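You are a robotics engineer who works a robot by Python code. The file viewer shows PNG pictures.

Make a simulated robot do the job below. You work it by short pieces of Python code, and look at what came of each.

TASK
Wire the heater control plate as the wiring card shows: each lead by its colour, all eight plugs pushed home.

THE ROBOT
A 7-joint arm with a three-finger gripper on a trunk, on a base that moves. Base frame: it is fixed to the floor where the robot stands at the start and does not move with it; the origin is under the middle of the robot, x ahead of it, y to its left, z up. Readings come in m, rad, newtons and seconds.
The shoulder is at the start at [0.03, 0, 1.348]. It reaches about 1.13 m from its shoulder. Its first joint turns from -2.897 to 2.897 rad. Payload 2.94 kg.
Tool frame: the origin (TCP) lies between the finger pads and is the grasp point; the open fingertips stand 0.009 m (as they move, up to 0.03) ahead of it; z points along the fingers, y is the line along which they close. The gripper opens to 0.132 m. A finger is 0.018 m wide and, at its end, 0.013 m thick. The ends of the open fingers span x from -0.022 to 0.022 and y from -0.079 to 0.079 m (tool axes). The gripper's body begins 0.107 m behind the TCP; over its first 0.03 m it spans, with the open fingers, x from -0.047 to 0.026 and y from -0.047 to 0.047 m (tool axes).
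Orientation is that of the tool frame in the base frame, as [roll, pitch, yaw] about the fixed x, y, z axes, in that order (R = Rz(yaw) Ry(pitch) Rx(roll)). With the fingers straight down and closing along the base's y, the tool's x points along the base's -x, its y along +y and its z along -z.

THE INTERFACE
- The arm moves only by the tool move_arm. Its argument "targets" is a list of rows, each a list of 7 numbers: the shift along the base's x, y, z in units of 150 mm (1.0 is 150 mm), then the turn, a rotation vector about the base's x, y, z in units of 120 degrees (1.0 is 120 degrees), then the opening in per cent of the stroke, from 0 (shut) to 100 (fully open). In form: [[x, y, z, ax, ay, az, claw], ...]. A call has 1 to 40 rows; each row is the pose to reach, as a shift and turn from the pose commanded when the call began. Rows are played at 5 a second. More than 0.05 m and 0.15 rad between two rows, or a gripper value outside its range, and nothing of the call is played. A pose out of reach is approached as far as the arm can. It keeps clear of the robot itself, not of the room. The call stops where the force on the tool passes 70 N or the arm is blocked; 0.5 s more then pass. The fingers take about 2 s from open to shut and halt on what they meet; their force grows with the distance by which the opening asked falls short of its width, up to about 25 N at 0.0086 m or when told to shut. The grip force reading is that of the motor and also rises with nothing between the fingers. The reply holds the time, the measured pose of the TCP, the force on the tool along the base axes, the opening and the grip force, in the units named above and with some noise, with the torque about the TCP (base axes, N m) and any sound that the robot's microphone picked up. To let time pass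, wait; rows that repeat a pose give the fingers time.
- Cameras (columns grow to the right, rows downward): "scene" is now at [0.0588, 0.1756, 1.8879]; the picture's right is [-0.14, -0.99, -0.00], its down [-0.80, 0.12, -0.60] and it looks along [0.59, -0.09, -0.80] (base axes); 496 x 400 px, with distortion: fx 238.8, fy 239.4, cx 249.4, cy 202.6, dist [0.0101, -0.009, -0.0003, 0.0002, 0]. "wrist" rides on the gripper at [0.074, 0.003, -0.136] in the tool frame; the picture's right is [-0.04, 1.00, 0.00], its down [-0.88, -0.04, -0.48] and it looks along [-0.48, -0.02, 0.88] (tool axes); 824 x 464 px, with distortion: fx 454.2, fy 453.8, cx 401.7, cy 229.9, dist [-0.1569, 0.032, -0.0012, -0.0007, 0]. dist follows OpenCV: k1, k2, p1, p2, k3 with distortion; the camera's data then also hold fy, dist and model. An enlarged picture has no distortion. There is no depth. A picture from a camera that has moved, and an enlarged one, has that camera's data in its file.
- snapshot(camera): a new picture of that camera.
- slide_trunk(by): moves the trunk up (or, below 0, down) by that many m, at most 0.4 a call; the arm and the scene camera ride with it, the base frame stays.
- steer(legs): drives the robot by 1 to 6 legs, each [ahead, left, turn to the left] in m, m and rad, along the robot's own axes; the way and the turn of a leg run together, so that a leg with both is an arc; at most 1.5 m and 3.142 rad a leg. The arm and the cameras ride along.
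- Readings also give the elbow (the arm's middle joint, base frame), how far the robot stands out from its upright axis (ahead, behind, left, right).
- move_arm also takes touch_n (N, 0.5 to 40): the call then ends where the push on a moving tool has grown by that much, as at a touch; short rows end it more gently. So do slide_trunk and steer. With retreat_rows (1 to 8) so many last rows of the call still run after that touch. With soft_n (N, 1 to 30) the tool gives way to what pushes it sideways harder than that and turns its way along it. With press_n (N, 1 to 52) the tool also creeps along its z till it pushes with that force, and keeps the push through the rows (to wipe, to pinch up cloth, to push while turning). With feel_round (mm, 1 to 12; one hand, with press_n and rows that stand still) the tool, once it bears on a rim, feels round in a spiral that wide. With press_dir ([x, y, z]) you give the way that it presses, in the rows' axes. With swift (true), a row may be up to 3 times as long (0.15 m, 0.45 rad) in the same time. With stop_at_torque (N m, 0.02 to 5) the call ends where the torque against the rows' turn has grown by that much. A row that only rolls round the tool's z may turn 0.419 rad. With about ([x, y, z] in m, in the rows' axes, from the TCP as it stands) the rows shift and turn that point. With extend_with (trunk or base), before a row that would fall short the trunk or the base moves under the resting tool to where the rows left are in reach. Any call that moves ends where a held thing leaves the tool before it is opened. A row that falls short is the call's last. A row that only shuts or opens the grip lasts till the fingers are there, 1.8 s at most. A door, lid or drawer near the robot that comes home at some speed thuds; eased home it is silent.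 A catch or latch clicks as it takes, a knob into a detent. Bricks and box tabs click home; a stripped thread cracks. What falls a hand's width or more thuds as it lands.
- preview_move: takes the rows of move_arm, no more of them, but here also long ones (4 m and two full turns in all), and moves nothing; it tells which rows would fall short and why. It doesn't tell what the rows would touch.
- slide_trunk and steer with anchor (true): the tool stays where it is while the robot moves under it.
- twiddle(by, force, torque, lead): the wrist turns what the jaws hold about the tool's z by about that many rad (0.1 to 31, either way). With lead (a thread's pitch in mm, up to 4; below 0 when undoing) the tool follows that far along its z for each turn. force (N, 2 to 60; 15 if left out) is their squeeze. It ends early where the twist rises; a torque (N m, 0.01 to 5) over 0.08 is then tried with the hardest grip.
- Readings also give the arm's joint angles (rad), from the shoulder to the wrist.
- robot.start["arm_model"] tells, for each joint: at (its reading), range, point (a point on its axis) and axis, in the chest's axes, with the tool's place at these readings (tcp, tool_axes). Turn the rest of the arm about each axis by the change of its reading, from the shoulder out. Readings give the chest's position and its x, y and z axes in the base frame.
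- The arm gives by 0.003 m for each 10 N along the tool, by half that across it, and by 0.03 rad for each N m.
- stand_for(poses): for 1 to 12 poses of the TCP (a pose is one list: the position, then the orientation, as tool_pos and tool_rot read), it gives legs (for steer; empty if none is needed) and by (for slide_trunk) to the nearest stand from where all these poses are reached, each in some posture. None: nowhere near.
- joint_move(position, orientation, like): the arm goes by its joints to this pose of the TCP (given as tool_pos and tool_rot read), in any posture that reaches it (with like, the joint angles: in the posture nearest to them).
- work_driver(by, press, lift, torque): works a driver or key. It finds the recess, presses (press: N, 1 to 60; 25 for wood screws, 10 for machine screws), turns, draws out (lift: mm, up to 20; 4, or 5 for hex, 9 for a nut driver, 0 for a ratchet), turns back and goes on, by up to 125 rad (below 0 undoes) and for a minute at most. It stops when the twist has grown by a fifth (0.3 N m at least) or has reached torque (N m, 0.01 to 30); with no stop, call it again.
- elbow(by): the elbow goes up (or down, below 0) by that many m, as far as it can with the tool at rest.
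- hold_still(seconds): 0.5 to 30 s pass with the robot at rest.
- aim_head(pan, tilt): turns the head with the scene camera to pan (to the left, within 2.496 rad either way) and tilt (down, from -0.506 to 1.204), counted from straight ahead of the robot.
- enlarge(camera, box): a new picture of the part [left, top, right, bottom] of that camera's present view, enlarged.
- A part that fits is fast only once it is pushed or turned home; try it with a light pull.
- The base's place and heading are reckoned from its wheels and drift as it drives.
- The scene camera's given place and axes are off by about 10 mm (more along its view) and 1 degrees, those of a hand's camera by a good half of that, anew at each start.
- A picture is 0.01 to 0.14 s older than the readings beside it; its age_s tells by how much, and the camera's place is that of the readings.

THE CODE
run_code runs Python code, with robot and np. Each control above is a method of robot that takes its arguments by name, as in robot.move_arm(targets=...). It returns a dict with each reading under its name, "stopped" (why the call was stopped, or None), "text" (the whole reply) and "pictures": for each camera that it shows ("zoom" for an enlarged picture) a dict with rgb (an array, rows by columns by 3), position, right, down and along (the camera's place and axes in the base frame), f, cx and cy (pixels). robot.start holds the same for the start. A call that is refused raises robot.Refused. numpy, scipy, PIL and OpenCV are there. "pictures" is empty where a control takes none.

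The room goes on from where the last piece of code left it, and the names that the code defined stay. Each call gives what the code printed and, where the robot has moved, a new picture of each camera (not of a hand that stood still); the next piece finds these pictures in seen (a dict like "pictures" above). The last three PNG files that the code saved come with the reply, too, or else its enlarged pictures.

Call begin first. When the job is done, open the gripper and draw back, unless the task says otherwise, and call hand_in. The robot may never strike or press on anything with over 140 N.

Request:
begin()

```text
The code runs in /workdir/runs/start0.
time_s: 0.0
tool_pos: [0.44, -0.3017, 1.1403]
tool_rot: [3.14, -0.002, 3.139]
ft_force: [0.9, 0.8, 1.2]
wrist_torque: [0.01, 0.01, 0.0]
opening: 0.1318
grasp_force: 0.1
joint angles: [0.635, 0.166, 0.56, 1.745, 0.002, 0.668, -0.637]
elbow: [0.203, -0.127, 1.7108]
trunk travel left (down, up): [-0.412, 0.128]
robot x, y, heading: [0.0009, -0.0029, -0.001]
stands out: [0.509, 0.27, 0.271, 0.39]
chest position: [0.005, -0.0017, 1.3472]
chest axes: [[1.0, 0.0, -0.0036], [0.0, 1.0, 0.0013], [0.0036, -0.0013, 1.0]]
head pan, tilt: [-0.145, 0.93]
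at 0 s; pictures: scene, wrist
```

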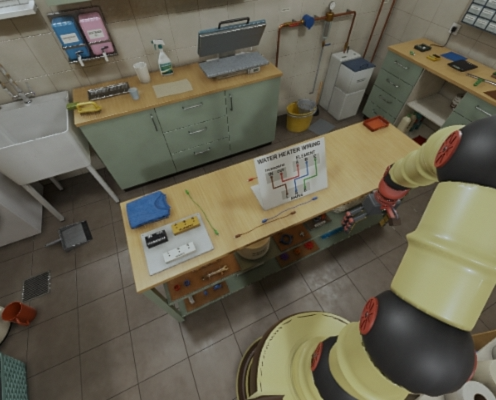

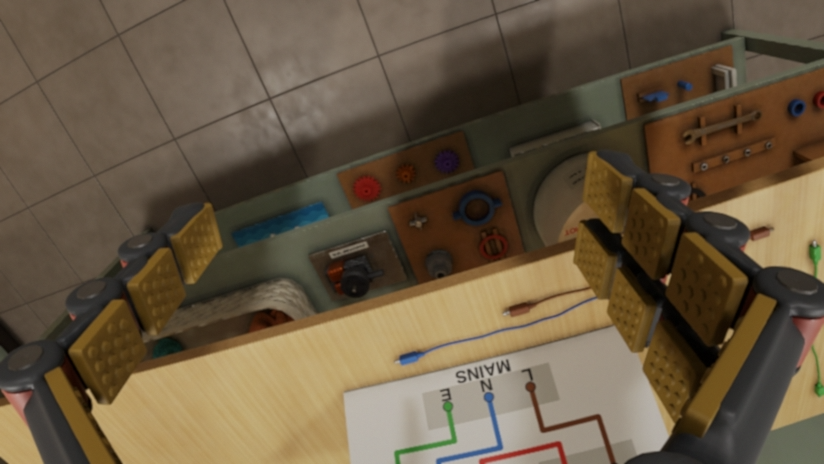

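```python
from PIL import Image
print(robot.start.keys())
print(robot.start['arm_model'])
for k,v in robot.start['pictures'].items(): print(k,{a:b for a,b in v.items() if a!='rgb'})
def save(p,name): Image.fromarray(p['rgb']).save(name)
r=robot.enlarge(camera='scene',box=[245,130,345,215]); save(r['pictures']['zoom'],'a.png');print(r['text'])
r=robot.enlarge(camera='scene',box=[120,180,240,285]); save(r['pictures']['zoom'],'b.png')
r=robot.enlarge(camera='scene',box=[210,160,340,260]); save(r['pictures']['zoom'],'c.png')
```

```text
dict_keys(['stopped', 'text', 'time_s', 'tool_pos', 'tool_rot', 'ft_force', 'wrist_torque', 'opening', 'grasp_force', 'joint angles', 'elbow', 'trunk travel left (down, up)', 'robot x, y, heading', 'stands out', 'chest position', 'chest axes', 'head pan, tilt', 'pictures', 'arm_model'])
{'at': [0.63513, 0.16546, 0.55955, 1.74603, 0.00192, 0.66829, -0.6367], 'range': [[-2.86234, 2.86234], [-1.46608, 2.05949], [-0.45379, 1.65806], [0.03491, 2.56563], [-2.86234, 2.86234], [-2.00713, 2.00713], [-3.00197, 3.00197]], 'point': [[0.0258, 0.0015, -0.1768], [0.0252, 0.0017, 0.0012], [0.054, -0.0198, 0.2218], [0.198, -0.1261, 0.3623], [0.2905, -0.1942, 0.285], [0.4317, -0.2979, 0.0657], [0.4322, -0.2981, -0.0043]], 'axis': [[0.0036, -0.0013, -1.0], [0.5932, 0.805, 0.0011], [0.5932, 0.805, 0.0011], [0.5932, 0.805, 0.0011], [0.503, -0.3696, -0.7813], [0.5944, 0.8041, 0.0023], [0.006, -0.0016, -1.0]], 'slides': [False, False, False, False, False, False, False], 'tcp': [0.4334, -0.2984, -0.2023], 'tool_axes': [[-1.0, -0.0001, -0.006], [-0.0001, 1.0, -0.0016], [0.006, -0.0016, -1.0]]}
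scene {'position': array([0.0588, 0.1756, 1.8879]), 'right': array([-1.442e-01, -9.896e-01, -8.000e-04]), 'down': array([-0.795 ,  0.1163, -0.5953]), 'along': array([ 0.5892, -0.0852, -0.8035]), 'f': 238.8, 'cx': 249.4, 'cy': 202.6, 'fy': 239.4, 'dist': array([ 0.0101, -0.009 , -0.0003,  0.0002,  0.    ]), 'model': 'radial', 'age_s': 0.138}
wrist {'position': array([ 0.3679, -0.2987,  1.2772]), 'right': array([0.0431, 0.9991, 0.0011]), 'down': array([ 0.8798, -0.0384,  0.4738]), 'along': array([ 0.4733, -0.0194, -0.8807]), 'f': 454.2, 'cx': 401.7, 'cy': 229.9, 'fy': 453.8, 'dist': array([-0.1569,  0.032 , -0.0012, -0.0007,  0.    ]), 'model': 'radial', 'age_s': 0.129}
4.66 times; it has an f, cx and cy of its own
at 0 s; pictures: a.png, b.png, c.png
```

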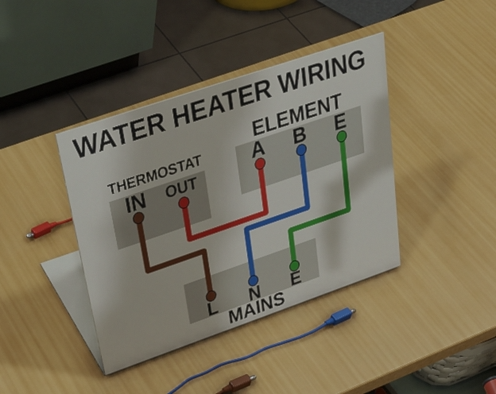

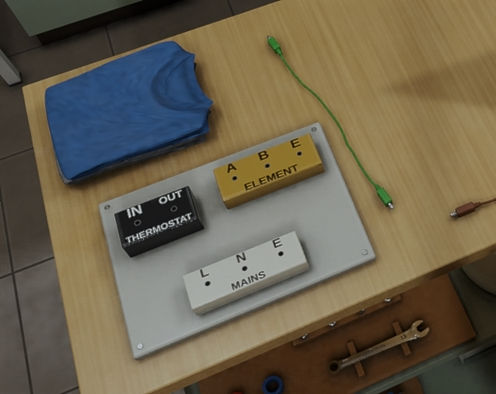

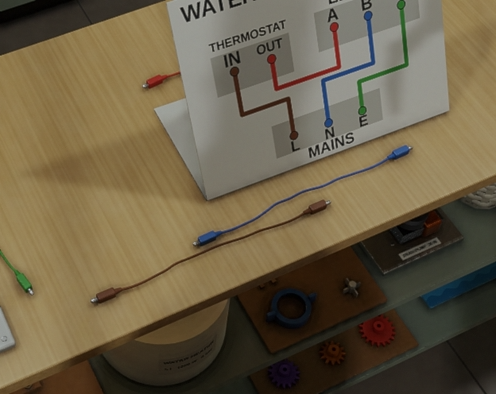

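```python
import cv2
from scipy.spatial.transform import Rotation as Rot
def Kd(p):
    K=np.array([[p['f'],0,p['cx']],[0,p.get('fy',p['f']),p['cy']],[0,0,1.]])
    d=np.array(p.get('dist',np.zeros(5)),float)
    return K,d
def camR(p): return np.array([p['right'],p['down'],p['along']],float).T
def ray(p,uv):
    K,d=Kd(p)
    n=cv2.undistortPointsIter(np.array([[uv]],float),K,d,None,None,(3,100,1e-10))[0,0]
    v=camR(p)@np.array([n[0],n[1],1.]); return np.array(p['position'],float),v/np.linalg.norm(v)
def onz(p,uv,z):
    o,v=ray(p,uv); return o+v*(z-o[2])/v[2]
def proj(p,X):
    K,d=Kd(p); c=camR(p).T@(np.array(X,float)-p['position'])
    return cv2.projectPoints(c.reshape(1,3),np.zeros(3),np.zeros(3),K,d)[0][0,0]
def tri(obs):
    A=np.zeros((3,3));b=np.zeros(3);rs=[]
    for p,uv in obs:
        o,v=ray(p,uv);M=np.eye(3)-np.outer(v,v);A+=M;b+=M@o;rs.append((o,M))
    X=np.linalg.solve(A,b); return X,[round(float(np.linalg.norm(M@(X-o))),4) for o,M in rs]
np.set_printoptions(precision=4,suppress=True,linewidth=150)
S0=robot.start['pictures']['scene'];W0=robot.start['pictures']['wrist']
zc=r['pictures']['zoom'];print({a:b for a,b in zc.items() if a!='rgb'},zc['rgb'].shape)
print(tri([(zc,(402,152)),(W0,(409,358))]))
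print(tri([(zc,(317,207)),(W0,(519,310))]))
print(tri([(zc,(104,296)),(W0,(760,233))]))
```

```text
{'position': array([0.0588, 0.1756, 1.8879]), 'right': array([-0.1442, -0.9896, -0.0008]), 'down': array([-0.795 ,  0.1163, -0.5953]), 'along': array([ 0.5892, -0.0852, -0.8035]), 'f': 912.2, 'cx': 150.3, 'cy': 168.9, 'age_s': 0.138} (394, 496, 3)
(array([ 0.8161, -0.3083,  0.8202]), [0.0023, 0.0023])
(array([ 0.7425, -0.1618,  0.8158]), [0.0014, 0.0014])
(array([0.6424, 0.1531, 0.8183]), [0.0022, 0.0022])
at 0 s; pictures: none, as the robot has not moved
```

```python
zb=robot.enlarge(camera='scene',box=[120,180,240,285])['pictures']['zoom']
za=robot.enlarge(camera='scene',box=[245,130,345,215])['pictures']['zoom']
T=0.812
for n,uv in dict(tFL=(120,203),tNL=(137,292),tNR=(420,147),tFR=(377,116)).items(): print(n,onz(S0,uv,T))
for n,uv in dict(p1=(100,204),p2=(317,123),p3=(376,256),p4=(135,358),g1=(273,44),g2=(385,196),br=(463,210)).items(): print(n,onz(zb,uv,T+.005))
for n,uv in dict(IN=(137,222),OUT=(174,209),A=(234,178),B=(267,165),E=(299,153),L=(207,284),N=(244,268),E2=(281,254)).items(): print(n,onz(zb,uv,T+.035))
for n,uv in dict(c1=(105,374),c2=(400,267),c3=(41,262),red=(40,231)).items(): print(n,onz(za,uv,T))
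for n,uv in dict(bl1=(206,239),bl2=(402,152),br1=(104,296),br2=(317,207)).items(): print(n,onz(zc,uv,T+.005))
im=Image.fromarray(S0['rgb']).resize((1488,1200),Image.LANCZOS);im.save('a.png')
```

```text
tFL [0.9496 0.778  0.812 ]
tNL [0.4373 0.6197 0.812 ]
tNR [ 1.1413 -1.143   0.812 ]
tFR [ 1.5175 -1.0188  0.812 ]
p1 [0.7259 0.637  0.817 ]
p2 [0.8164 0.3447 0.817 ]
p3 [0.5953 0.2727 0.817 ]
p4 [0.5025 0.569  0.817 ]
g1 [0.9735 0.4088 0.817 ]
g2 [0.6825 0.2555 0.817 ]
br [0.6459 0.1532 0.817 ]
IN [0.6731 0.5734 0.847 ]
OUT [0.6856 0.5274 0.847 ]
A [0.7218 0.4515 0.847 ]
B [0.736  0.4081 0.847 ]
E [0.749  0.3652 0.847 ]
L [0.5726 0.4791 0.847 ]
N [0.5877 0.4344 0.847 ]
E2 [0.6004 0.3887 0.847 ]
c1 [ 0.782 -0.011  0.812]
c2 [ 0.8896 -0.4092  0.812 ]
c3 [0.9634 0.0381 0.812 ]
red [1.0156 0.0317 0.812 ]
bl1 [0.7136 0.0032 0.817 ]
bl2 [ 0.8209 -0.3113  0.817 ]
br1 [0.6457 0.1529 0.817 ]
br2 [ 0.7434 -0.162   0.817 ]
at 0 s; pictures: a.png
```

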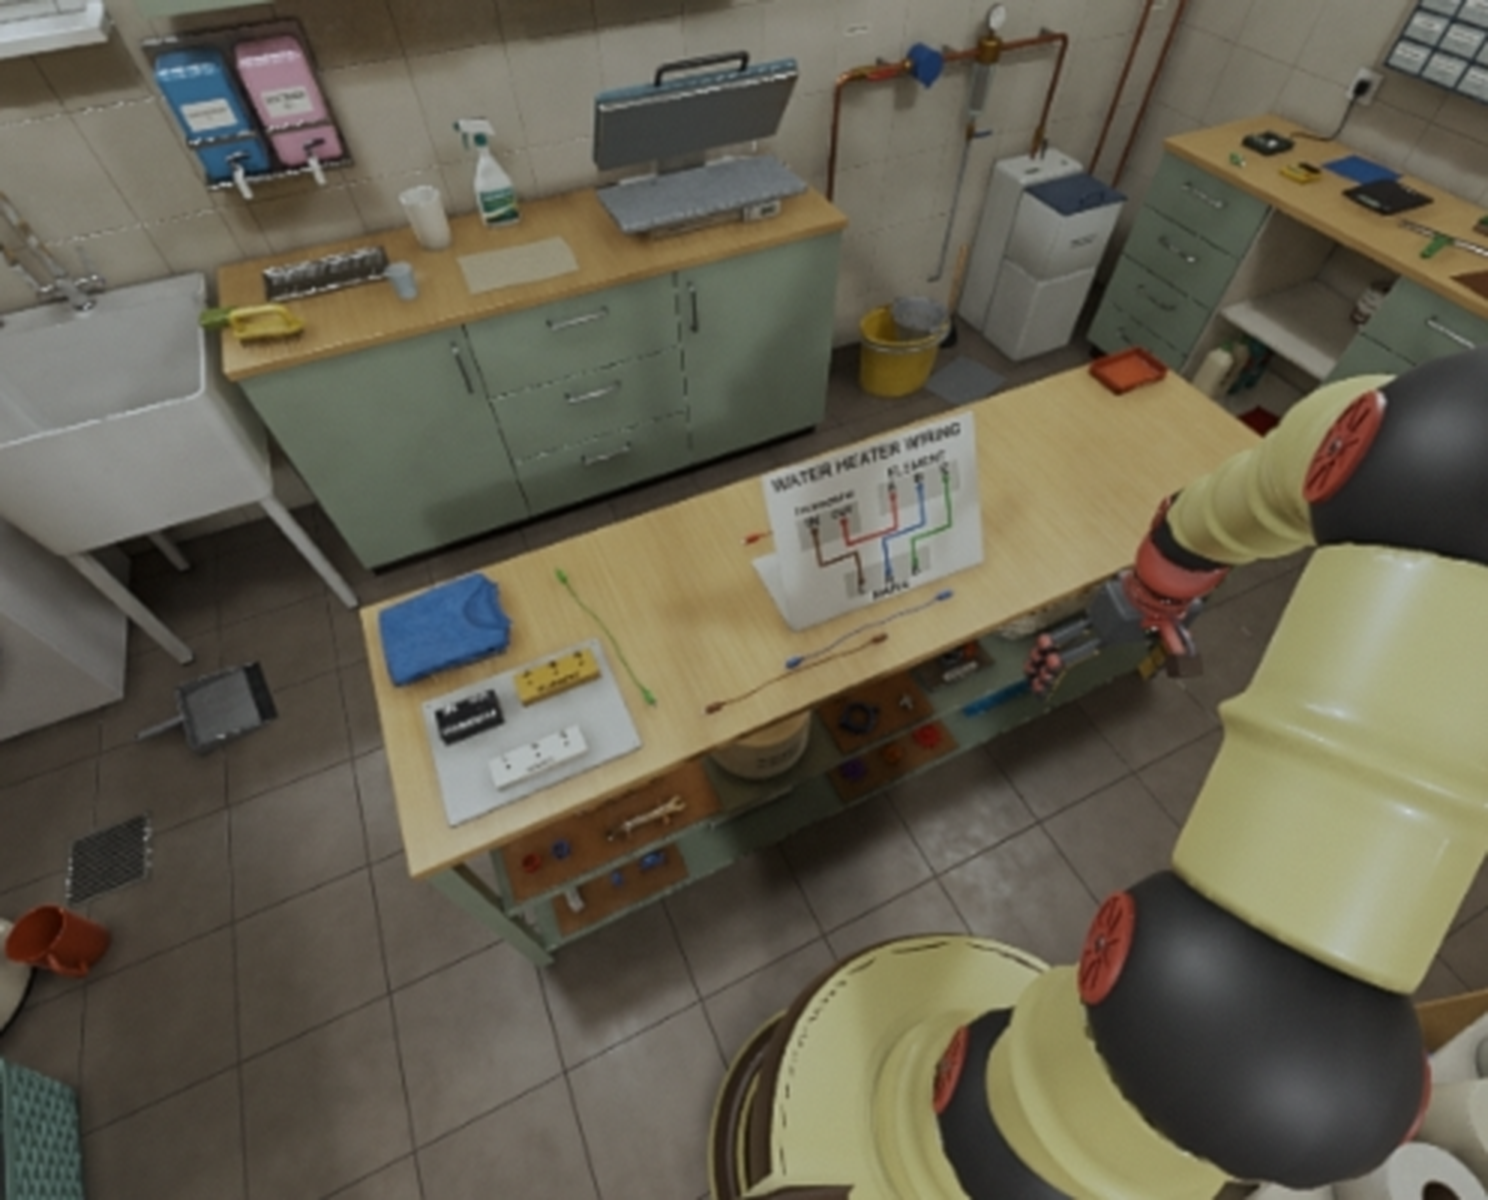

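```python
ims=[]
for pan,tilt in [(1.2,0.95),(2.4,0.95),(-1.3,0.95),(-2.4,0.95)]:
    r=robot.aim_head(pan=pan,tilt=tilt)
    p=r['pictures'].get('scene') or robot.snapshot(camera='scene')['pictures']['scene']
    ims.append(p['rgb'])
print(r['text'])
Image.fromarray(np.vstack([np.hstack(ims[:2]),np.hstack(ims[2:])])).save('a.png')
r=robot.aim_head(pan=0.2,tilt=1.0)
```

```text
time_s: 8.9
tool_pos: [0.4401, -0.3017, 1.1403]
tool_rot: [3.14, -0.002, 3.139]
ft_force: [-0.2, -0.1, 0.0]
wrist_torque: [0.01, -0.02, -0.04]
opening: 0.1318
grasp_force: 0.1
joint angles: [0.635, 0.166, 0.559, 1.745, 0.002, 0.67, -0.637]
elbow: [0.2051, -0.1301, 1.7088]
trunk travel left (down, up): [-0.412, 0.128]
robot x, y, heading: [0.0009, -0.0029, -0.001]
stands out: [0.509, 0.27, 0.27, 0.39]
chest position: [0.0049, -0.0018, 1.3472]
chest axes: [[1.0, 0.0, -0.0035], [0.0, 1.0, 0.0014], [0.0035, -0.0014, 1.0]]
head pan, tilt: [-2.402, 0.949]
at 12 s; pictures: scene, wrist, a.png
```

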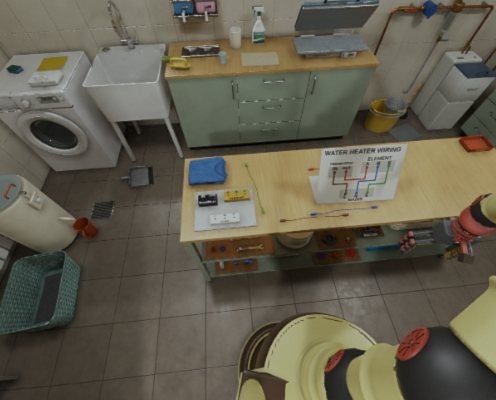

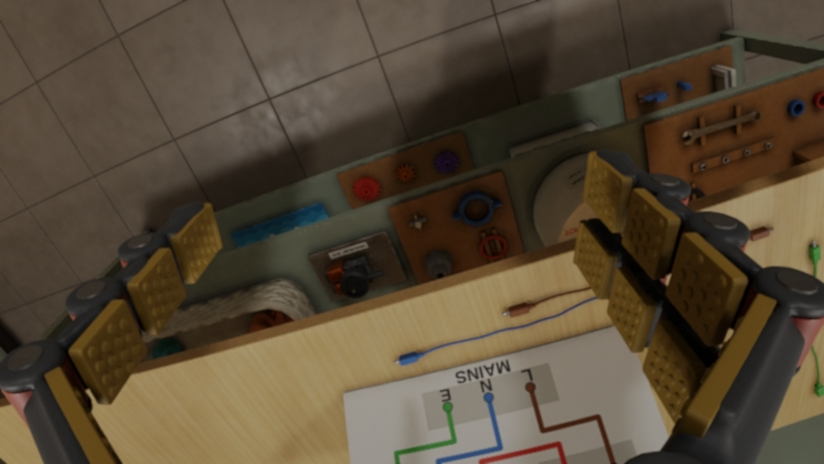

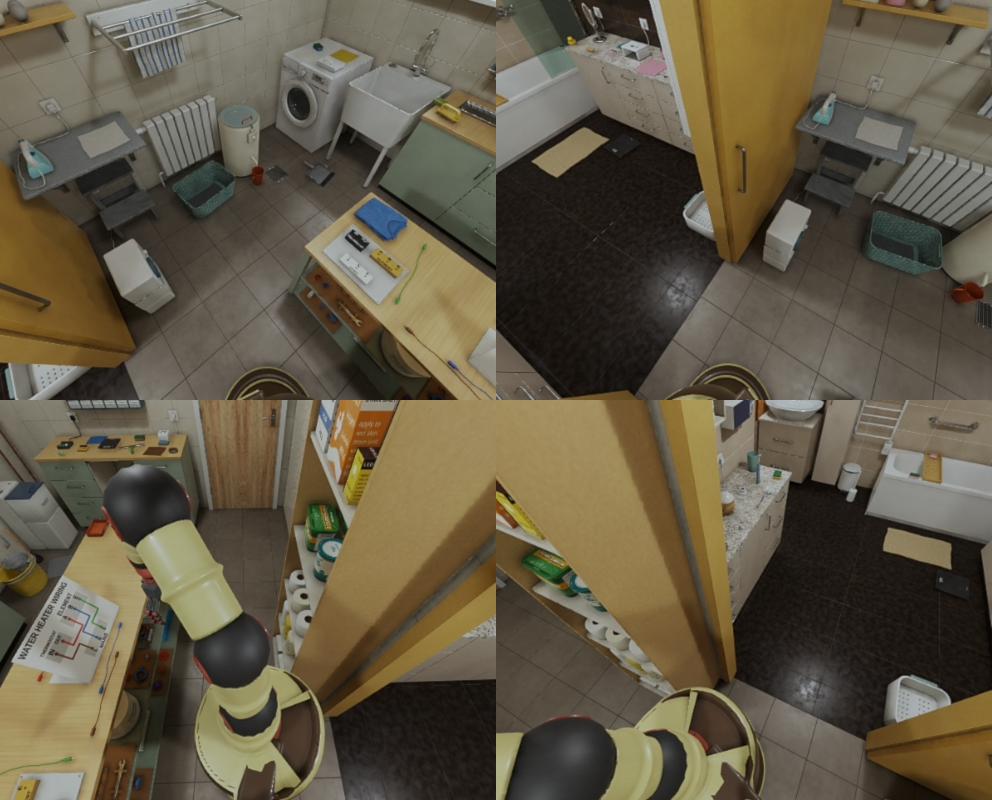

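```python
last={}
def upd(r):
    global last
    last=r; return r
def Rm(rpy): return Rot.from_euler('xyz',rpy).as_matrix()
def pose(): return np.array(last['tool_pos']),Rm(last['tool_rot'])
def brief(r=None):
    r=r or last
    print('t',r['time_s'],'pos',r['tool_pos'],'rot',r['tool_rot'],'F',r['ft_force'],'Tq',r.get('wrist_torque'),'op',r['opening'],'gf',r['grasp_force'],'stop',r['stopped'])
    extra=[l for l in r['text'].split('\n') if l.split(':')[0] not in ('time_s','tool_pos','tool_rot','ft_force','wrist_torque','opening','grasp_force','joint angles','elbow','trunk travel left (down, up)','robot x, y, heading','stands out','chest position','chest axes','head pan, tilt')]
    if extra: print('   ',extra)
upd(robot.steer(legs=[[0.175,0.11,0],[0,0,0.314]]));print(last['text'])
```

```text
time_s: 14.9
tool_pos: [0.6925, -0.0373, 1.1401]
tool_rot: [3.141, -0.002, -2.826]
ft_force: [-0.9, 0.0, -1.0]
wrist_torque: [0.04, 0.0, 0.0]
opening: 0.1318
grasp_force: 0.1
joint angles: [0.635, 0.168, 0.559, 1.745, 0.002, 0.67, -0.637]
elbow: [0.414, 0.0505, 1.7083]
trunk travel left (down, up): [-0.412, 0.128]
robot x, y, heading: [0.1793, 0.1143, 0.314]
stands out: [0.509, 0.3, 0.285, 0.39]
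chest position: [0.1855, 0.1107, 1.3462]
chest axes: [[0.9503, 0.3114, -0.0036], [-0.3114, 0.9503, 0.0016], [0.0039, -0.0003, 1.0]]
head pan, tilt: [0.201, 1.0]
at 15 s; pictures: scene, wrist
```

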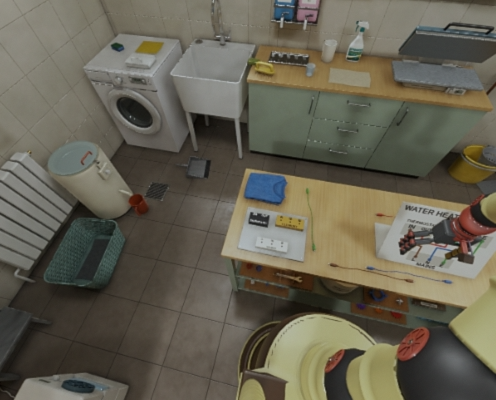

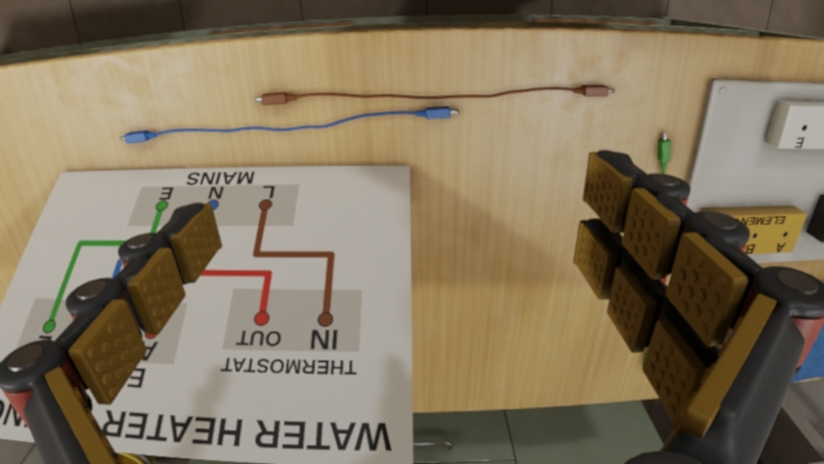

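```python
H0=0.314
def Rz(a): return Rot.from_euler('z',a).as_matrix()
def Ry(a): return Rot.from_euler('y',a).as_matrix()
def Rx(a): return Rot.from_euler('x',a).as_matrix()
D0=np.diag([-1.,1,-1])
def Rdown(psi,tilt=0.): return Rz(psi)@D0@Ry(tilt)
nv=np.array([np.cos(H0),np.sin(H0),0]);lv=np.array([-np.sin(H0),np.cos(H0),0]);ez=np.array([0,0,1.])
def B(n,l,z): return n*nv+l*lv+z*ez
def toB(X): return np.array([X@nv,X@lv,X[2]])
OP=100.
def mkrows(way,step=0.035,astep=0.11,op=None,p0=None,R0=None):
    if p0 is None: p0,R0=pose()
    rows=[];pa,Ra=p0,R0
    for pb,Rb in way:
        pb=pa if pb is None else np.array(pb,float); Rb=Ra if Rb is None else Rb
        rv=Rot.from_matrix(Rb@Ra.T).as_rotvec()
        n=max(1,int(np.ceil(max(np.linalg.norm(pb-pa)/step,np.linalg.norm(rv)/astep))))
        for i in range(1,n+1):
            p=pa+(pb-pa)*i/n; R=Rot.from_rotvec(rv*i/n).as_matrix()@Ra
            rows.append(list((p-p0)/0.15)+list(Rot.from_matrix(R@R0.T).as_rotvec()/np.radians(120))+[OP if op is None else op])
        pa,Ra=pb,Rb
    return [[float(x) for x in r] for r in rows]
def go(p=None,R=None,step=0.035,astep=0.11,hold=1,way=None,quiet=False,**kw):
    rows=mkrows(way or [(p,R)],step,astep); rows+= [rows[-1]]*hold
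    assert len(rows)<=40,len(rows)
    upd(robot.move_arm(targets=rows,**kw))
    if not quiet: brief()
    return last
def prev(way):
    rows=mkrows(way,0.06,0.2); print(robot.preview_move(targets=rows)['text'])
def grip(op,n=2):
    global OP
    OP=float(op); upd(robot.move_arm(targets=[[0,0,0,0,0,0,OP]]*n)); brief(); return last
def snap(c='wrist'): return robot.snapshot(camera=c)['pictures'][c]
def zoom(box,c='wrist',name=None):
    z=robot.enlarge(camera=c,box=[int(round(b)) for b in box])['pictures']['zoom']
    if name: save(z,name)
    return z
go(B(0.68,0.0,1.0),Rdown(H0))
print(last['joint angles'])
W1=snap()
```

```text
t 18.0 pos [0.6469, 0.2116, 1.0034] rot [-3.141, 0.0, -2.826] F [0.0, 0.4, -0.7] Tq [0.0, 0.04, 0.0] op 0.1318 gf 0.0 stop None
    ["joints allow a turn about the tool's z of: [2.967, -2.793]"]
[0.117, 0.262, 0.74, 1.805, 0.003, 0.333, -0.12]
at 18 s; pictures: scene, wrist
```

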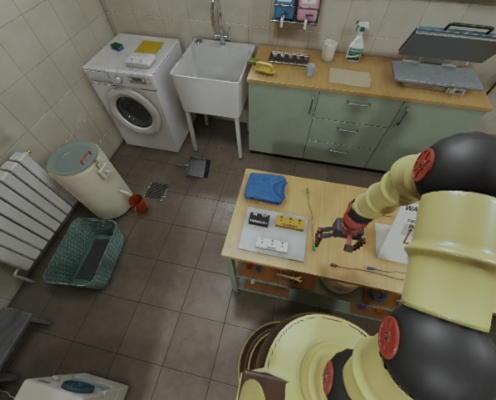

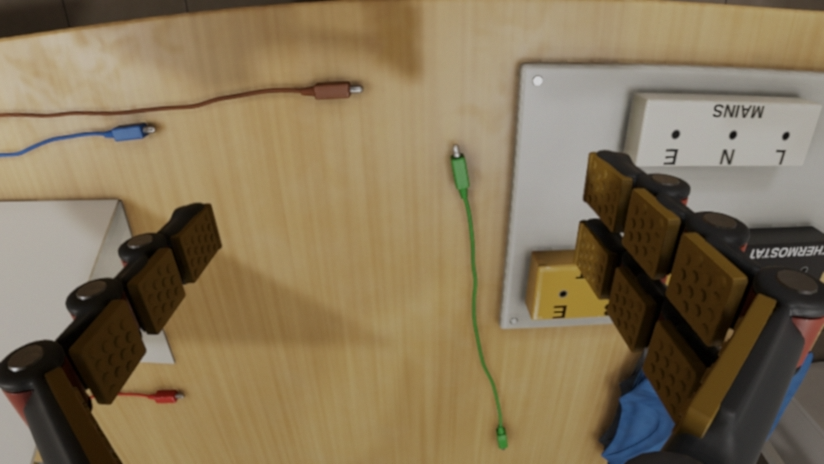

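```python
go(B(0.69,0.0,0.90),Rdown(H0))
W2=snap()
Pg=onz(W1,(459,170),0.817);Pb=onz(W1,(335,91),0.817);print(toB(Pg),toB(Pb))
u=proj(W2,Pg);zoom([u[0]-70,u[1]-60,u[0]+70,u[1]+60],name='a.png')
u=proj(W2,Pb);zoom([u[0]-70,max(0,u[1]-40),u[0]+70,u[1]+40],name='b.png')
grip(10,3)
Wc=snap()
```

```text
t 19.3 pos [0.6551, 0.2123, 0.9001] rot [-3.141, 0.0, -2.826] F [0.7, 0.1, 0.8] Tq [-0.01, 0.0, 0.0] op 0.1318 gf 0.2 stop None
    ["joints allow a turn about the tool's z of: [3.142, -2.793]"]
[0.7324 0.0433 0.817 ] [ 0.6692 -0.0445  0.817 ]
t 21.6 pos [0.6537, 0.2119, 0.8993] rot [-3.14, -0.003, -2.823] F [0.0, -1.0, 0.3] Tq [0.01, 0.02, 0.0] op 0.0131 gf 0.0 stop None
    ['mean force: [0.04, 0.05, 0.0]', "joints allow a turn about the tool's z of: [3.142, -2.793]"]
at 22 s; pictures: scene, wrist, a.png, b.png
```

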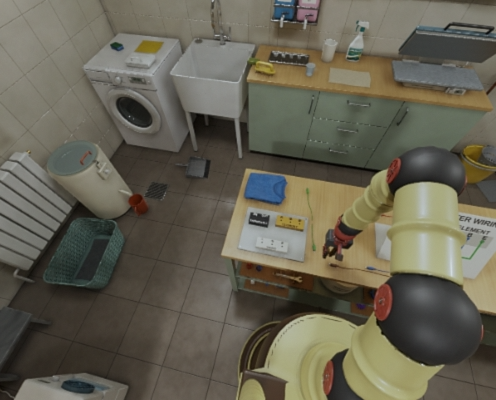

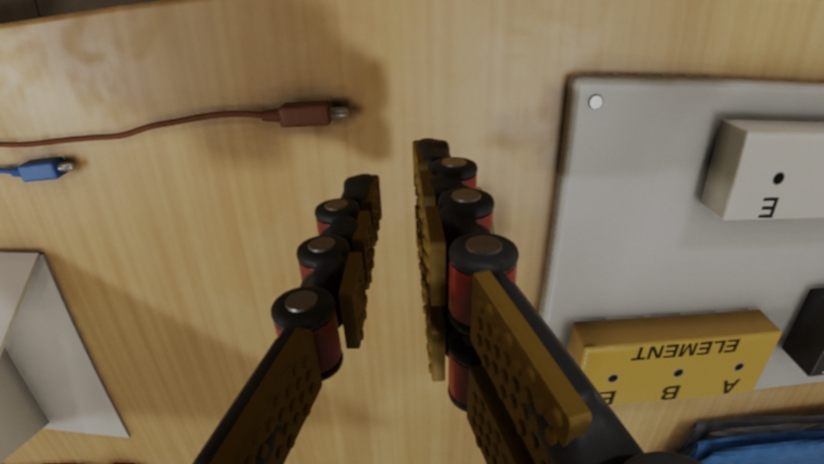

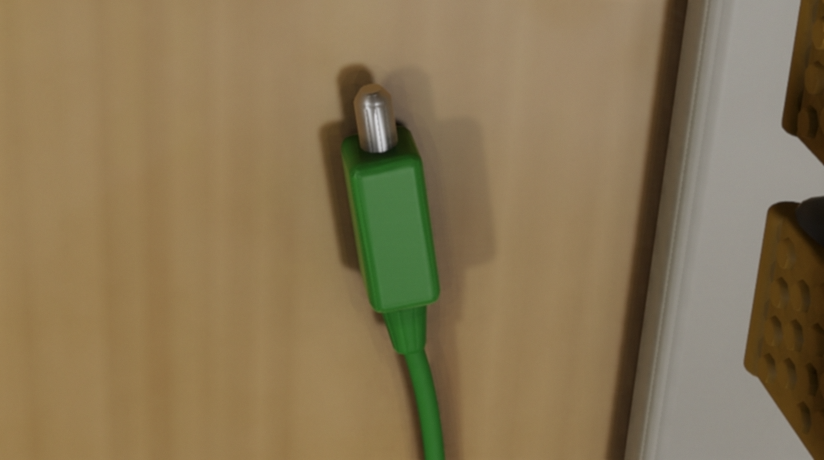

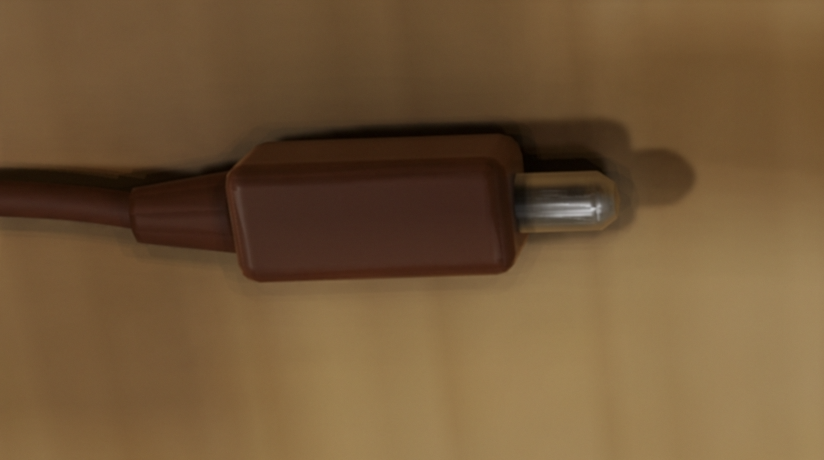

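```python
def camtool(p,r):
    P,R=np.array(r['tool_pos']),Rm(r['tool_rot'])
    q=dict(p);q['position']=R.T@(p['position']-P)
    for k in('right','down','along'):q[k]=R.T@p[k]
    return q
def ony(p,uv,y):
    o,v=ray(p,uv); return o+v*(y-o[1])/v[1]
Wt=camtool(Wc,last);print({k:v for k,v in Wt.items() if k!='rgb'})
for n,uv,y in [('L tip +x',(211,204),-.066),('L tip -x',(221,246),-.066),('L base +x',(172,236),-.066),('L base -x',(190,284),-.066),('R1 tip +x',(590,153),.066),('R1 tip -x',(584,196),.066),('R2 tip +x',(580,221),.066),('R2 tip -x',(574,259),.066),('R1 base +x',(632,180),.066),('R2 base -x',(603,297),.066)]:
    print(n,ony(Wt,uv,y))
z1=zoom([300,120,520,300],name='a.png')
zs=zoom([300,210,370,275],c='scene',name='b.png')
X,e=tri([(W1,(459,170)),(W2,proj(W2,Pg))]);
Image.fromarray(W2['rgb']).save('c.png')
```

```text
{'position': array([ 0.0724,  0.0044, -0.137 ]), 'right': array([-0.0455,  0.999 ,  0.0007]), 'down': array([-0.8781, -0.0397, -0.4768]), 'along': array([-0.4761, -0.0223,  0.879 ]), 'f': 454.2, 'cx': 401.7, 'cy': 229.9, 'fy': 453.8, 'dist': array([-0.1569,  0.032 , -0.0012, -0.0007,  0.    ]), 'model': 'radial', 'age_s': 0.107}
L tip +x [ 0.0092 -0.066   0.0043]
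L tip -x [-0.0075 -0.066   0.0035]
L base +x [ 0.0129 -0.066  -0.0253]
L base -x [-0.0052 -0.066  -0.024 ]
R1 tip +x [0.0213 0.066  0.0068]
R1 tip -x [0.0053 0.066  0.0067]
R2 tip +x [-0.0048  0.066   0.0068]
R2 tip -x [-0.0211  0.066   0.0067]
R1 base +x [ 0.0243  0.066  -0.0246]
R2 base -x [-0.018   0.066  -0.0217]
at 22 s; pictures: a.png, b.png, c.png
```

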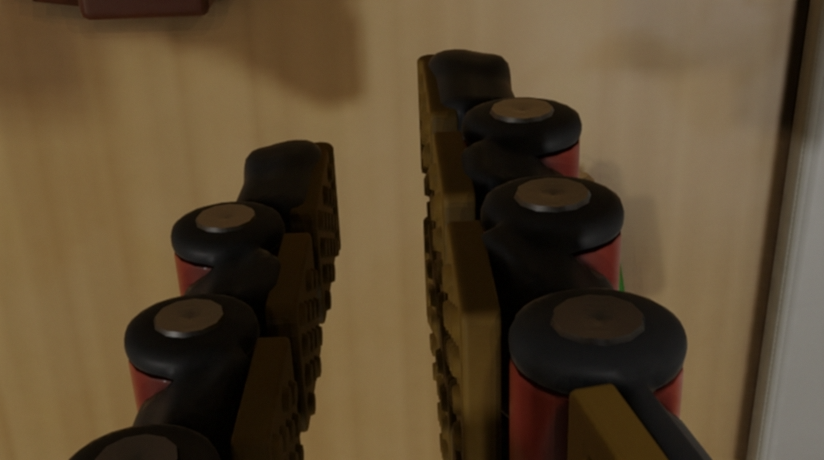

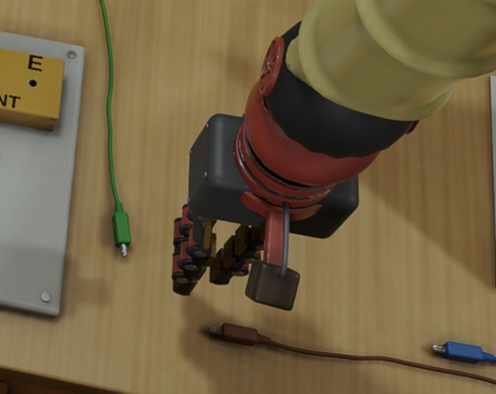

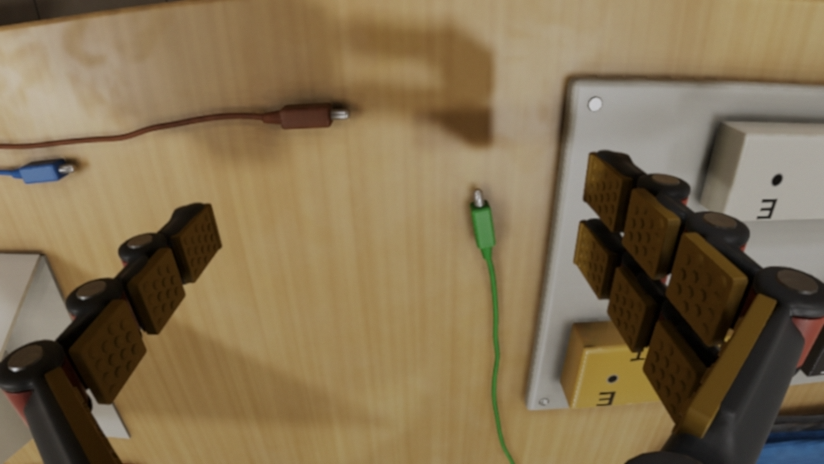

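```python
for i in range(4):
    r=robot.snapshot(camera='wrist');p=r['pictures']['wrist']
    print(r.keys() if i==0 else '',r.get('tool_pos'),r.get('tool_rot'),p['position'],p['along'])
for i in range(3):
    r=robot.hold_still(seconds=0.5);print(r['tool_pos'],r['tool_rot'])
upd(r)
def onx(p,uv,x):
    o,v=ray(p,uv); return o+v*(x-o[0])/v[0]
zt=camtool(z1,last)
for n,uv,x in [('R1tip',(420,57),.0213),('Ltip+x',(333,143),.009),('Ltip-x',(340,250),-.008)]: print(n,onx(zt,uv,x))
go(B(0.69,0.0,0.98),Rdown(H0))
grip(100)
go(B(0.72,0.22,0.98),Rdown(H0))
V=[snap()]
```

```text
dict_keys(['stopped', 'text', 'taken', 'pictures']) None None [0.5839 0.1937 1.0365] [ 0.4571  0.1258 -0.8804]
 None None [0.5839 0.1937 1.0365] [ 0.4571  0.1258 -0.8804]
 None None [0.5839 0.1937 1.0365] [ 0.4571  0.1258 -0.8804]
 None None [0.5839 0.1937 1.0365] [ 0.4571  0.1258 -0.8804]
[0.6537, 0.2119, 0.8992] [-3.14, -0.003, -2.823]
[0.6537, 0.2119, 0.8992] [-3.14, -0.003, -2.823]
[0.6537, 0.2119, 0.8992] [-3.14, -0.003, -2.823]
R1tip [0.0213 0.0063 0.0262]
Ltip+x [ 0.009  -0.0073  0.0246]
Ltip-x [-0.008  -0.0073  0.0222]
t 24.3 pos [0.6582, 0.2123, 0.9787] rot [-3.141, 0.001, -2.835] F [0.0, -0.2, 0.1] Tq [0.01, 0.05, -0.02] op 0.0131 gf 0.0 stop None
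    ["joints allow a turn about the tool's z of: [3.142, -2.793]"]
t 26.7 pos [0.6583, 0.2124, 0.9787] rot [3.138, 0.0, -2.837] F [-0.3, 0.0, 0.4] Tq [0.01, -0.04, 0.0] op 0.1315 gf 0.1 stop None
    ['mean force: [-0.05, -0.13, 0.06]', "joints allow a turn about the tool's z of: [3.142, -2.793]"]
t 28.8 pos [0.6178, 0.4308, 0.9803] rot [-3.141, 0.0, -2.826] F [-0.3, 1.3, 0.4] Tq [-0.01, 0.03, -0.02] op 0.1315 gf 0.1 stop None
    ["joints allow a turn about the tool's z of: [2.618, -3.316]"]
at 29 s; pictures: scene, wrist
```

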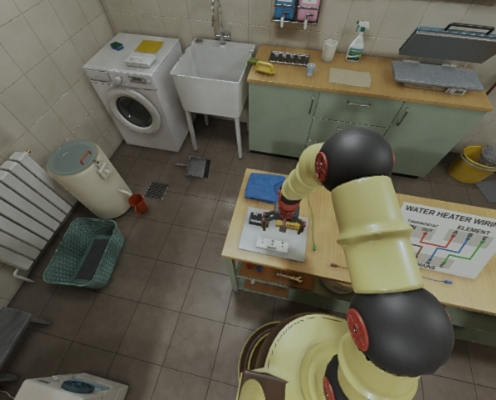

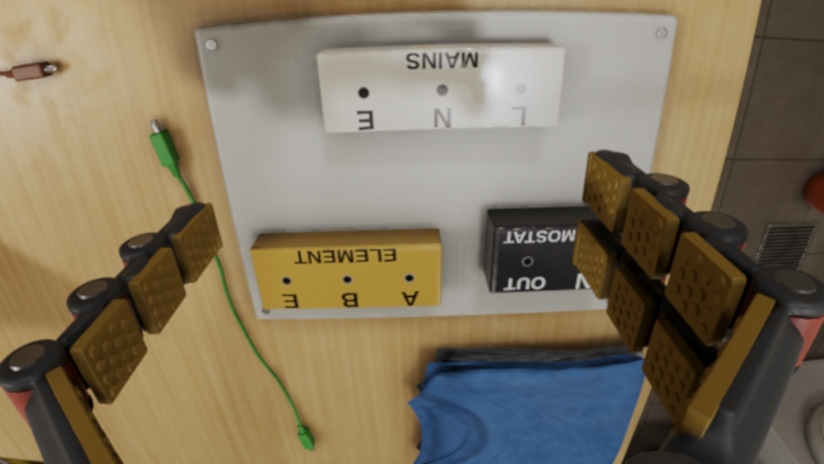

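```python
def Rins(psi,th):
    # tool z points along heading psi, th below horizontal; camera (tool +x) on top
    z=np.array([np.cos(psi)*np.cos(th),np.sin(psi)*np.cos(th),-np.sin(th)])
    x=np.array([np.cos(psi)*np.sin(th),np.sin(psi)*np.sin(th),np.cos(th)])
    return np.array([x,np.cross(z,x),z]).T
d2r=np.radians
print(Rins(H0+np.pi,d2r(90)),Rdown(H0))
go(B(0.76,0.22,0.95),Rdown(H0+1.5));V.append(snap());print(last['joint angles'])
go(B(0.76,0.20,0.95),Rdown(H0-1.5));V.append(snap());print(last['joint angles'])
prev([(B(0.76,0.20,0.95),Rins(H0,d2r(80))),(B(0.74,0.20,0.93),Rins(H0,d2r(15)))])
Image.fromarray(np.vstack([v['rgb'] for v in V[1:]])).save('a.png')
```

```text
[[-0.9511 -0.3089 -0.    ]
 [-0.3089  0.9511 -0.    ]
 [ 0.      0.     -1.    ]] [[-0.9511 -0.3089  0.    ]
 [-0.3089  0.9511  0.    ]
 [ 0.      0.     -1.    ]]
t 32.7 pos [0.6545, 0.4462, 0.9496] rot [3.14, 0.0, -1.327] F [0.5, -0.8, -0.7] Tq [0.0, -0.01, 0.01] op 0.1315 gf 0.2 stop None
    ["joints allow a turn about the tool's z of: [4.189, -1.745]"]
[-0.312, 0.531, 0.681, 1.504, -0.002, 0.422, -1.185]
t 39.0 pos [0.6606, 0.4233, 0.9509] rot [-3.137, 0.004, 1.958] F [-0.2, -0.4, 0.2] Tq [0.01, -0.02, 0.0] op 0.1315 gf 0.0 stop None
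    ["joints allow a turn about the tool's z of: [1.222, -4.712]"]
[-0.278, 0.513, 0.696, 1.517, -0.01, 0.417, 1.787]
would fall short: row 8, 9, 10, 14, 15 (row 8: joint 7 at its end (1 is at the shoulder); short by 0.001 m and 0.192 rad; another posture of the arm reaches the last pose; with extend_with the robot looks for a place from which the rows are in reach)
at 39 s; pictures: scene, wrist, a.png
```

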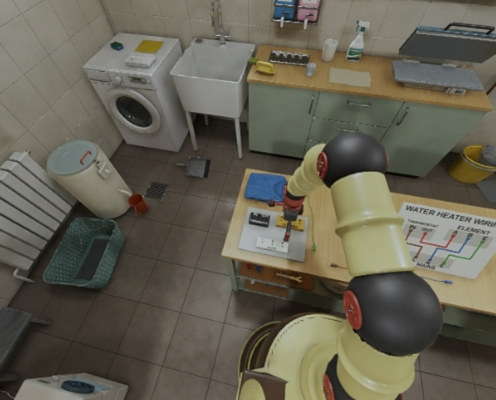

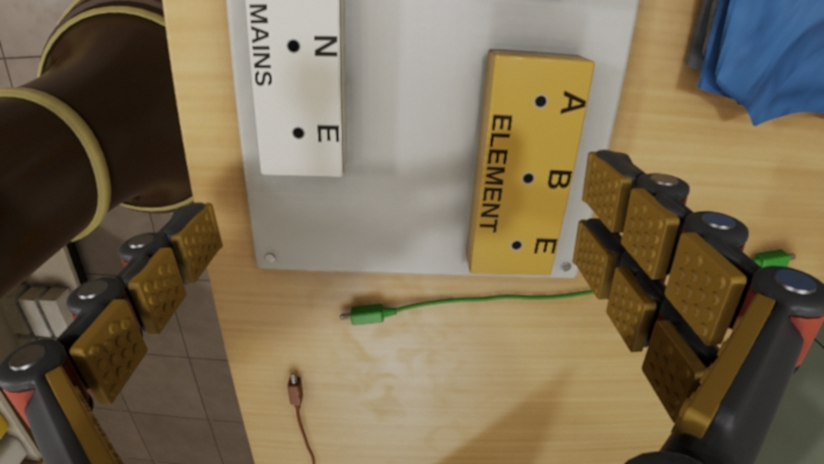

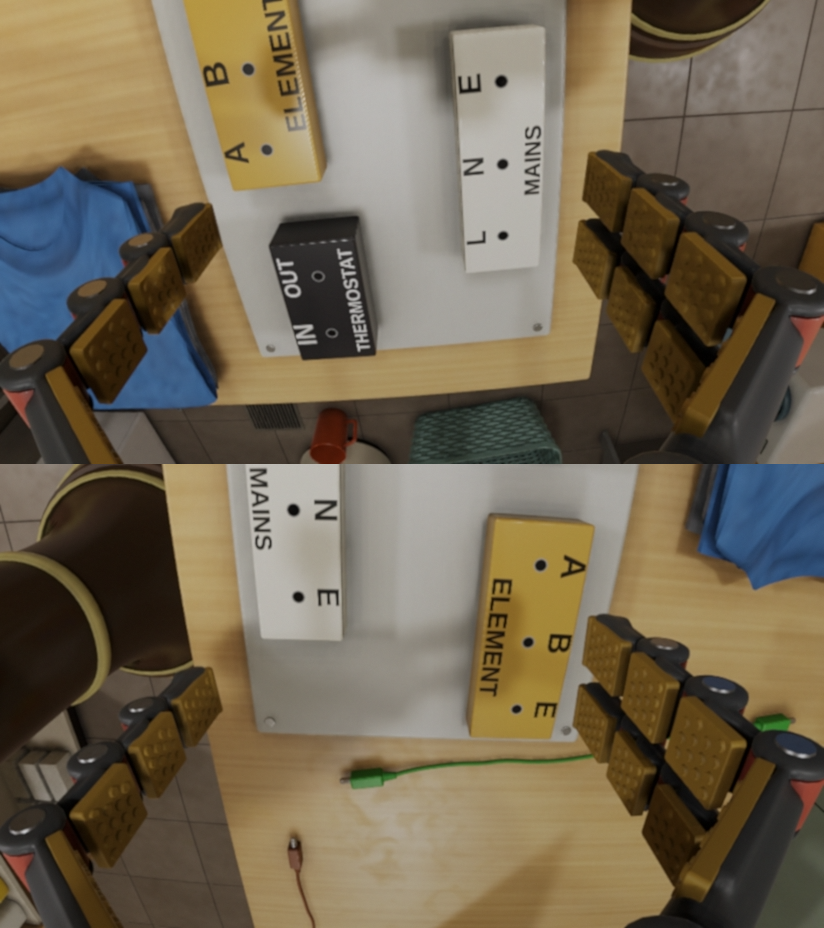

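```python
prev([(B(0.76,0.16,0.92),Rins(H0+1.57,d2r(50))),(B(0.76,0.10,0.92),Rins(H0+1.2,d2r(20)))])
go(B(0.76,0.16,0.92),Rins(H0+1.57,d2r(50)));V.append(snap());print(last['joint angles'])
go(B(0.74,0.13,0.92),Rins(H0+1.2,d2r(20)));V.append(snap());print(last['joint angles'])
Image.fromarray(np.vstack([v['rgb'] for v in V[3:]])).save('a.png')
```

```text
every row is in reach
t 41.3 pos [0.6718, 0.3892, 0.9194] rot [3.139, -0.697, 1.882] F [-0.4, -0.1, -0.5] Tq [0.02, 0.03, 0.0] op 0.1315 gf 0.1 stop None
    ["joints allow a turn about the tool's z of: [2.618, -3.665]"]
[0.119, 0.545, 1.004, 1.243, 1.098, 0.799, 0.485]
t 43.5 pos [0.6635, 0.3522, 0.9193] rot [-3.14, -1.223, 1.509] F [0.6, 0.2, 0.4] Tq [0.0, 0.0, 0.03] op 0.1315 gf 0.0 stop None
    ["joints allow a turn about the tool's z of: [2.967, -3.316]"]
[0.365, 0.681, 1.182, 1.15, 1.536, 1.227, 0.133]
at 44 s; pictures: scene, wrist, a.png
```

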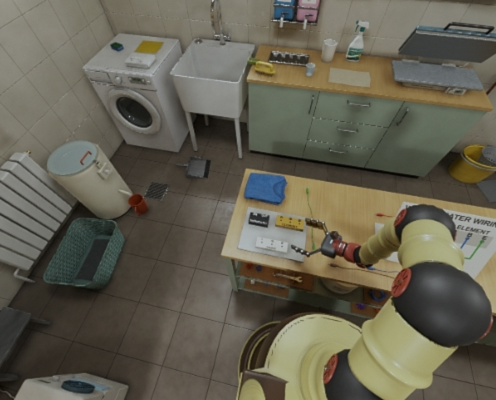

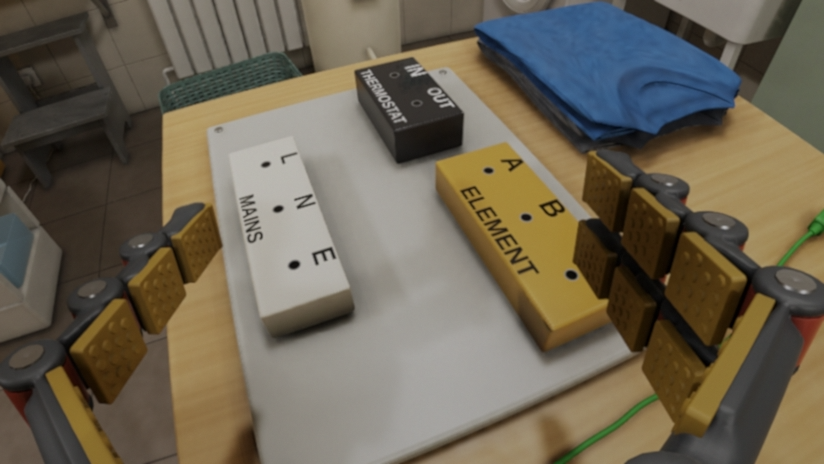

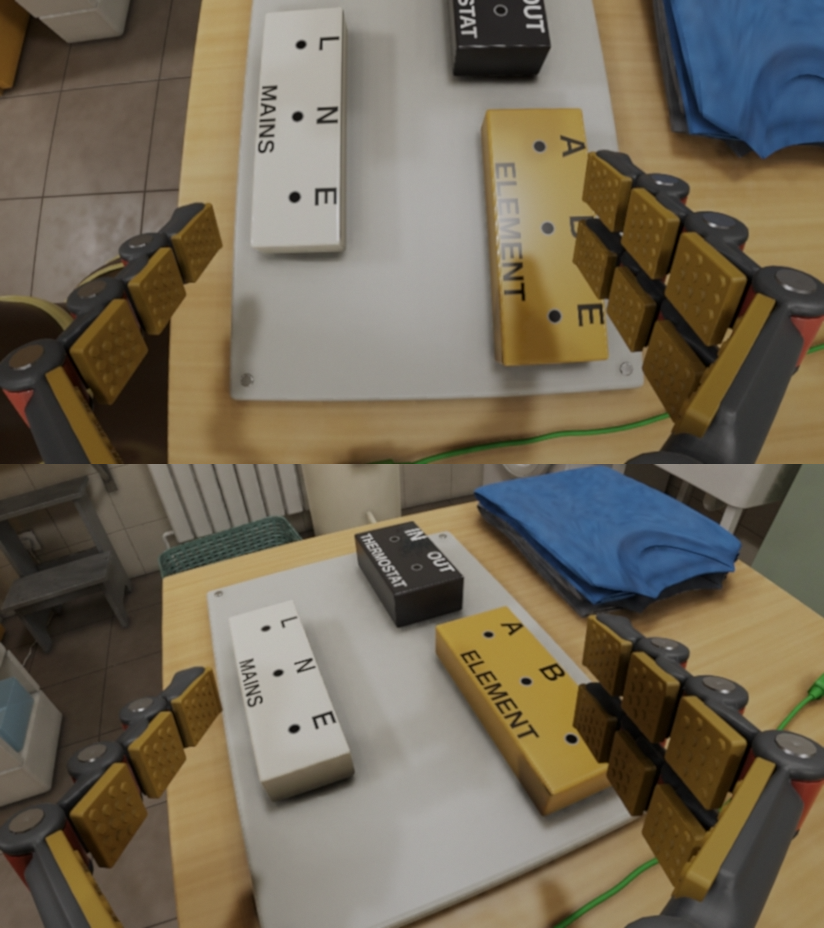

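```python
from scipy.optimize import least_squares
def refine(p,uv,rad=9,ring=False):
    g=cv2.cvtColor(p['rgb'],cv2.COLOR_RGB2GRAY).astype(float)
    if not ring: g=p['rgb'][...,0].astype(float)
    u=np.array(uv,float)
    for it in range(3):
        x0,y0=int(round(u[0])),int(round(u[1]))
        ys,xs=np.mgrid[max(0,y0-rad):y0+rad+1,max(0,x0-rad):x0+rad+1]
        w=g[ys,xs];m=(xs-u[0])**2+(ys-u[1])**2<=rad**2
        edge=m&((xs-u[0])**2+(ys-u[1])**2>=(rad-1.5)**2)
        bg=np.median(w[edge])
        d=(w-bg) if ring else (bg-w)
        d=np.clip(d-0.3*d[m].max(),0,0.4*d[m].max())*m
        u=np.array([(d*xs).sum(),(d*ys).sum()])/d.sum()
    return u
OBS=[(V[0],dict(ME=(363,93),N=(442,90),EE=(287,280),B=(347,279),A=(409,278),OUT=(527,261))),
(V[1],dict(ME=(501,81),N=(502,164),L=(503,236),B=(248,69),A=(266,150),OUT=(318,276),IN=(332,333))),
(V[2],dict(ME=(298,132),N=(293,46),A=(540,101),B=(528,178),EE=(516,245))),
(V[3],dict(L=(301,44),N=(297,116),ME=(294,197),A=(539,146),B=(547,228),EE=(554,316))),
(V[4],dict(L=(265,164),N=(278,209),ME=(294,264),A=(488,170),B=(526,217),EE=(571,274),OUT=(417,103),IN=(394,75))),
(W1,dict(ME=(676,134),N=(733,135),L=(786,135),EE=(563,293))),
(W2,dict(ME=(776,179),EE=(612,379)))]
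OB=[]
for p,d in OBS:
    for k,uv in d.items():
        u=refine(p,uv,8,ring=k in('IN','OUT'));OB.append((p,k,u))
names=['IN','OUT','A','B','EE','L','N','ME']
def corr(p,c):
    q=dict(p);R=camR(p);q['position']=p['position']+R@c[:3];R2=R@Rot.from_rotvec(c[3:6]).as_matrix()
    q['right'],q['down'],q['along']=R2.T;return q
X0=np.array([tri([(p,u) for p,k,u in OB if k==n])[0] for n in names])
def res(x):
    X=x[6:].reshape(-1,3)
    return np.concatenate([proj(corr(p,x[:6]),X[names.index(k)])-u for p,k,u in OB]+[x[:3]/0.006*0.5,x[3:6]/0.012*0.5])
s=least_squares(res,np.r_[np.zeros(6),X0.ravel()],x_scale=0.001)
print('rms0',np.sqrt(np.mean(res(np.r_[np.zeros(6),X0.ravel()])**2)),'rms',np.sqrt(np.mean(s.fun**2)))
CC=s.x[:6];print(CC)
SK=dict(zip(names,s.x[6:].reshape(-1,3)))
for k in names: print(k,SK[k],toB(SK[k]))
for (p,k,u),e in zip(OB,s.fun[:-6].reshape(-1,2)): print(k,u.round(1),e.round(2),end=' | ')
print(np.sqrt(np.diag(np.linalg.inv(s.jac.T@s.jac)))[:9]*0.7)
```

```text
rms0 1.8663146379823627 rms 1.2496824211472202
[ 0.0051  0.0039 -0.001   0.0112 -0.0136  0.002 ]
IN [0.6736 0.5912 0.8462] [0.8232 0.3542 0.8462]
OUT [0.6878 0.5451 0.8456] [0.8226 0.306  0.8456]
A [0.7273 0.4682 0.84  ] [0.8364 0.2207 0.84  ]
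B [0.7412 0.4243 0.8395] [0.836  0.1746 0.8395]
EE [0.755  0.3802 0.839 ] [0.8355 0.1284 0.839 ]
L [0.5767 0.4981 0.8373] [0.7023 0.2957 0.8373]
N [0.5908 0.4512 0.8381] [0.7013 0.2466 0.8381]
ME [0.6055 0.4052 0.8377] [0.701  0.1984 0.8377]
ME [363.2  92.3] [0.38 0.97] | N [441.9  89. ] [0.51 1.02] | EE [286.1 280.4] [1.06 0.59] | B [346.8 279.1] [0.92 0.86] | A [408.9 277.6] [0.8  0.97] | OUT [527.2 260.9] [0.78 0.95] | ME [500.7  81. ] [-0.74 -0.65] | N [502.2 163.8] [ 0.24 -0.19] | L [502.6 235.2] [-0.47  0.83] | B [247.9  68.9] [ 0.57 -0.83] | A [266.3 149.4] [ 0.59 -0.88] | OUT [317.7 275.8] [ 0.1  -1.02] | IN [331.5 332.6] [-0.11 -0.02] | ME [298.  132.6] [ 2.89 -1.01] | N [293.1  45.6] [ 2.3  -0.77] | A [540.2 100.9] [ 1.37 -0.67] | B [527.8 178. ] [ 1.83 -0.95] | EE [516.2 244.8] [ 1.9  -1.02] | L [300.7  44.2] [0.27 1.49] | N [297.1 116.1] [-1.17  1.97] | ME [294.3 196.7] [-0.84  2.35] | A [539.1 146. ] [-0.3   2.22] | B [547.3 227.8] [-0.31  2.73] | EE [554.  315.8] [-0.17  3.48] | L [265.4 164.1] [-0.46 -1.18] | N [277.8 208.6] [-1.95 -1.82] | ME [293.8 264.4] [-2.07 -2.14] | A [488.1 170.2] [-1.61 -1.27] | B [525.8 217. ] [-1.87 -1.36] | EE [571.  274.5] [-2.16 -1.23] | OUT [416.2 102.8] [-0.6   0.08] | IN [393.8  74.4] [-0.14  0.02] | ME [675.3 134. ] [-1.84 -0.77] | N [732.6 134.6] [-0.79 -1.05] | L [785.4 135.6] [-0.12 -0.79] | EE [562.7 293.5] [-1.74 -0.58] | ME [776.6 179.5] [ 1.46 -1.34] | EE [612.1 378.5] [1.14 0.14] | [0.0005 0.0007 0.0004 0.0024 0.0017 0.0011 0.0004 0.0019 0.0017]
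at 44 s; pictures: none, as the robot has not moved
```

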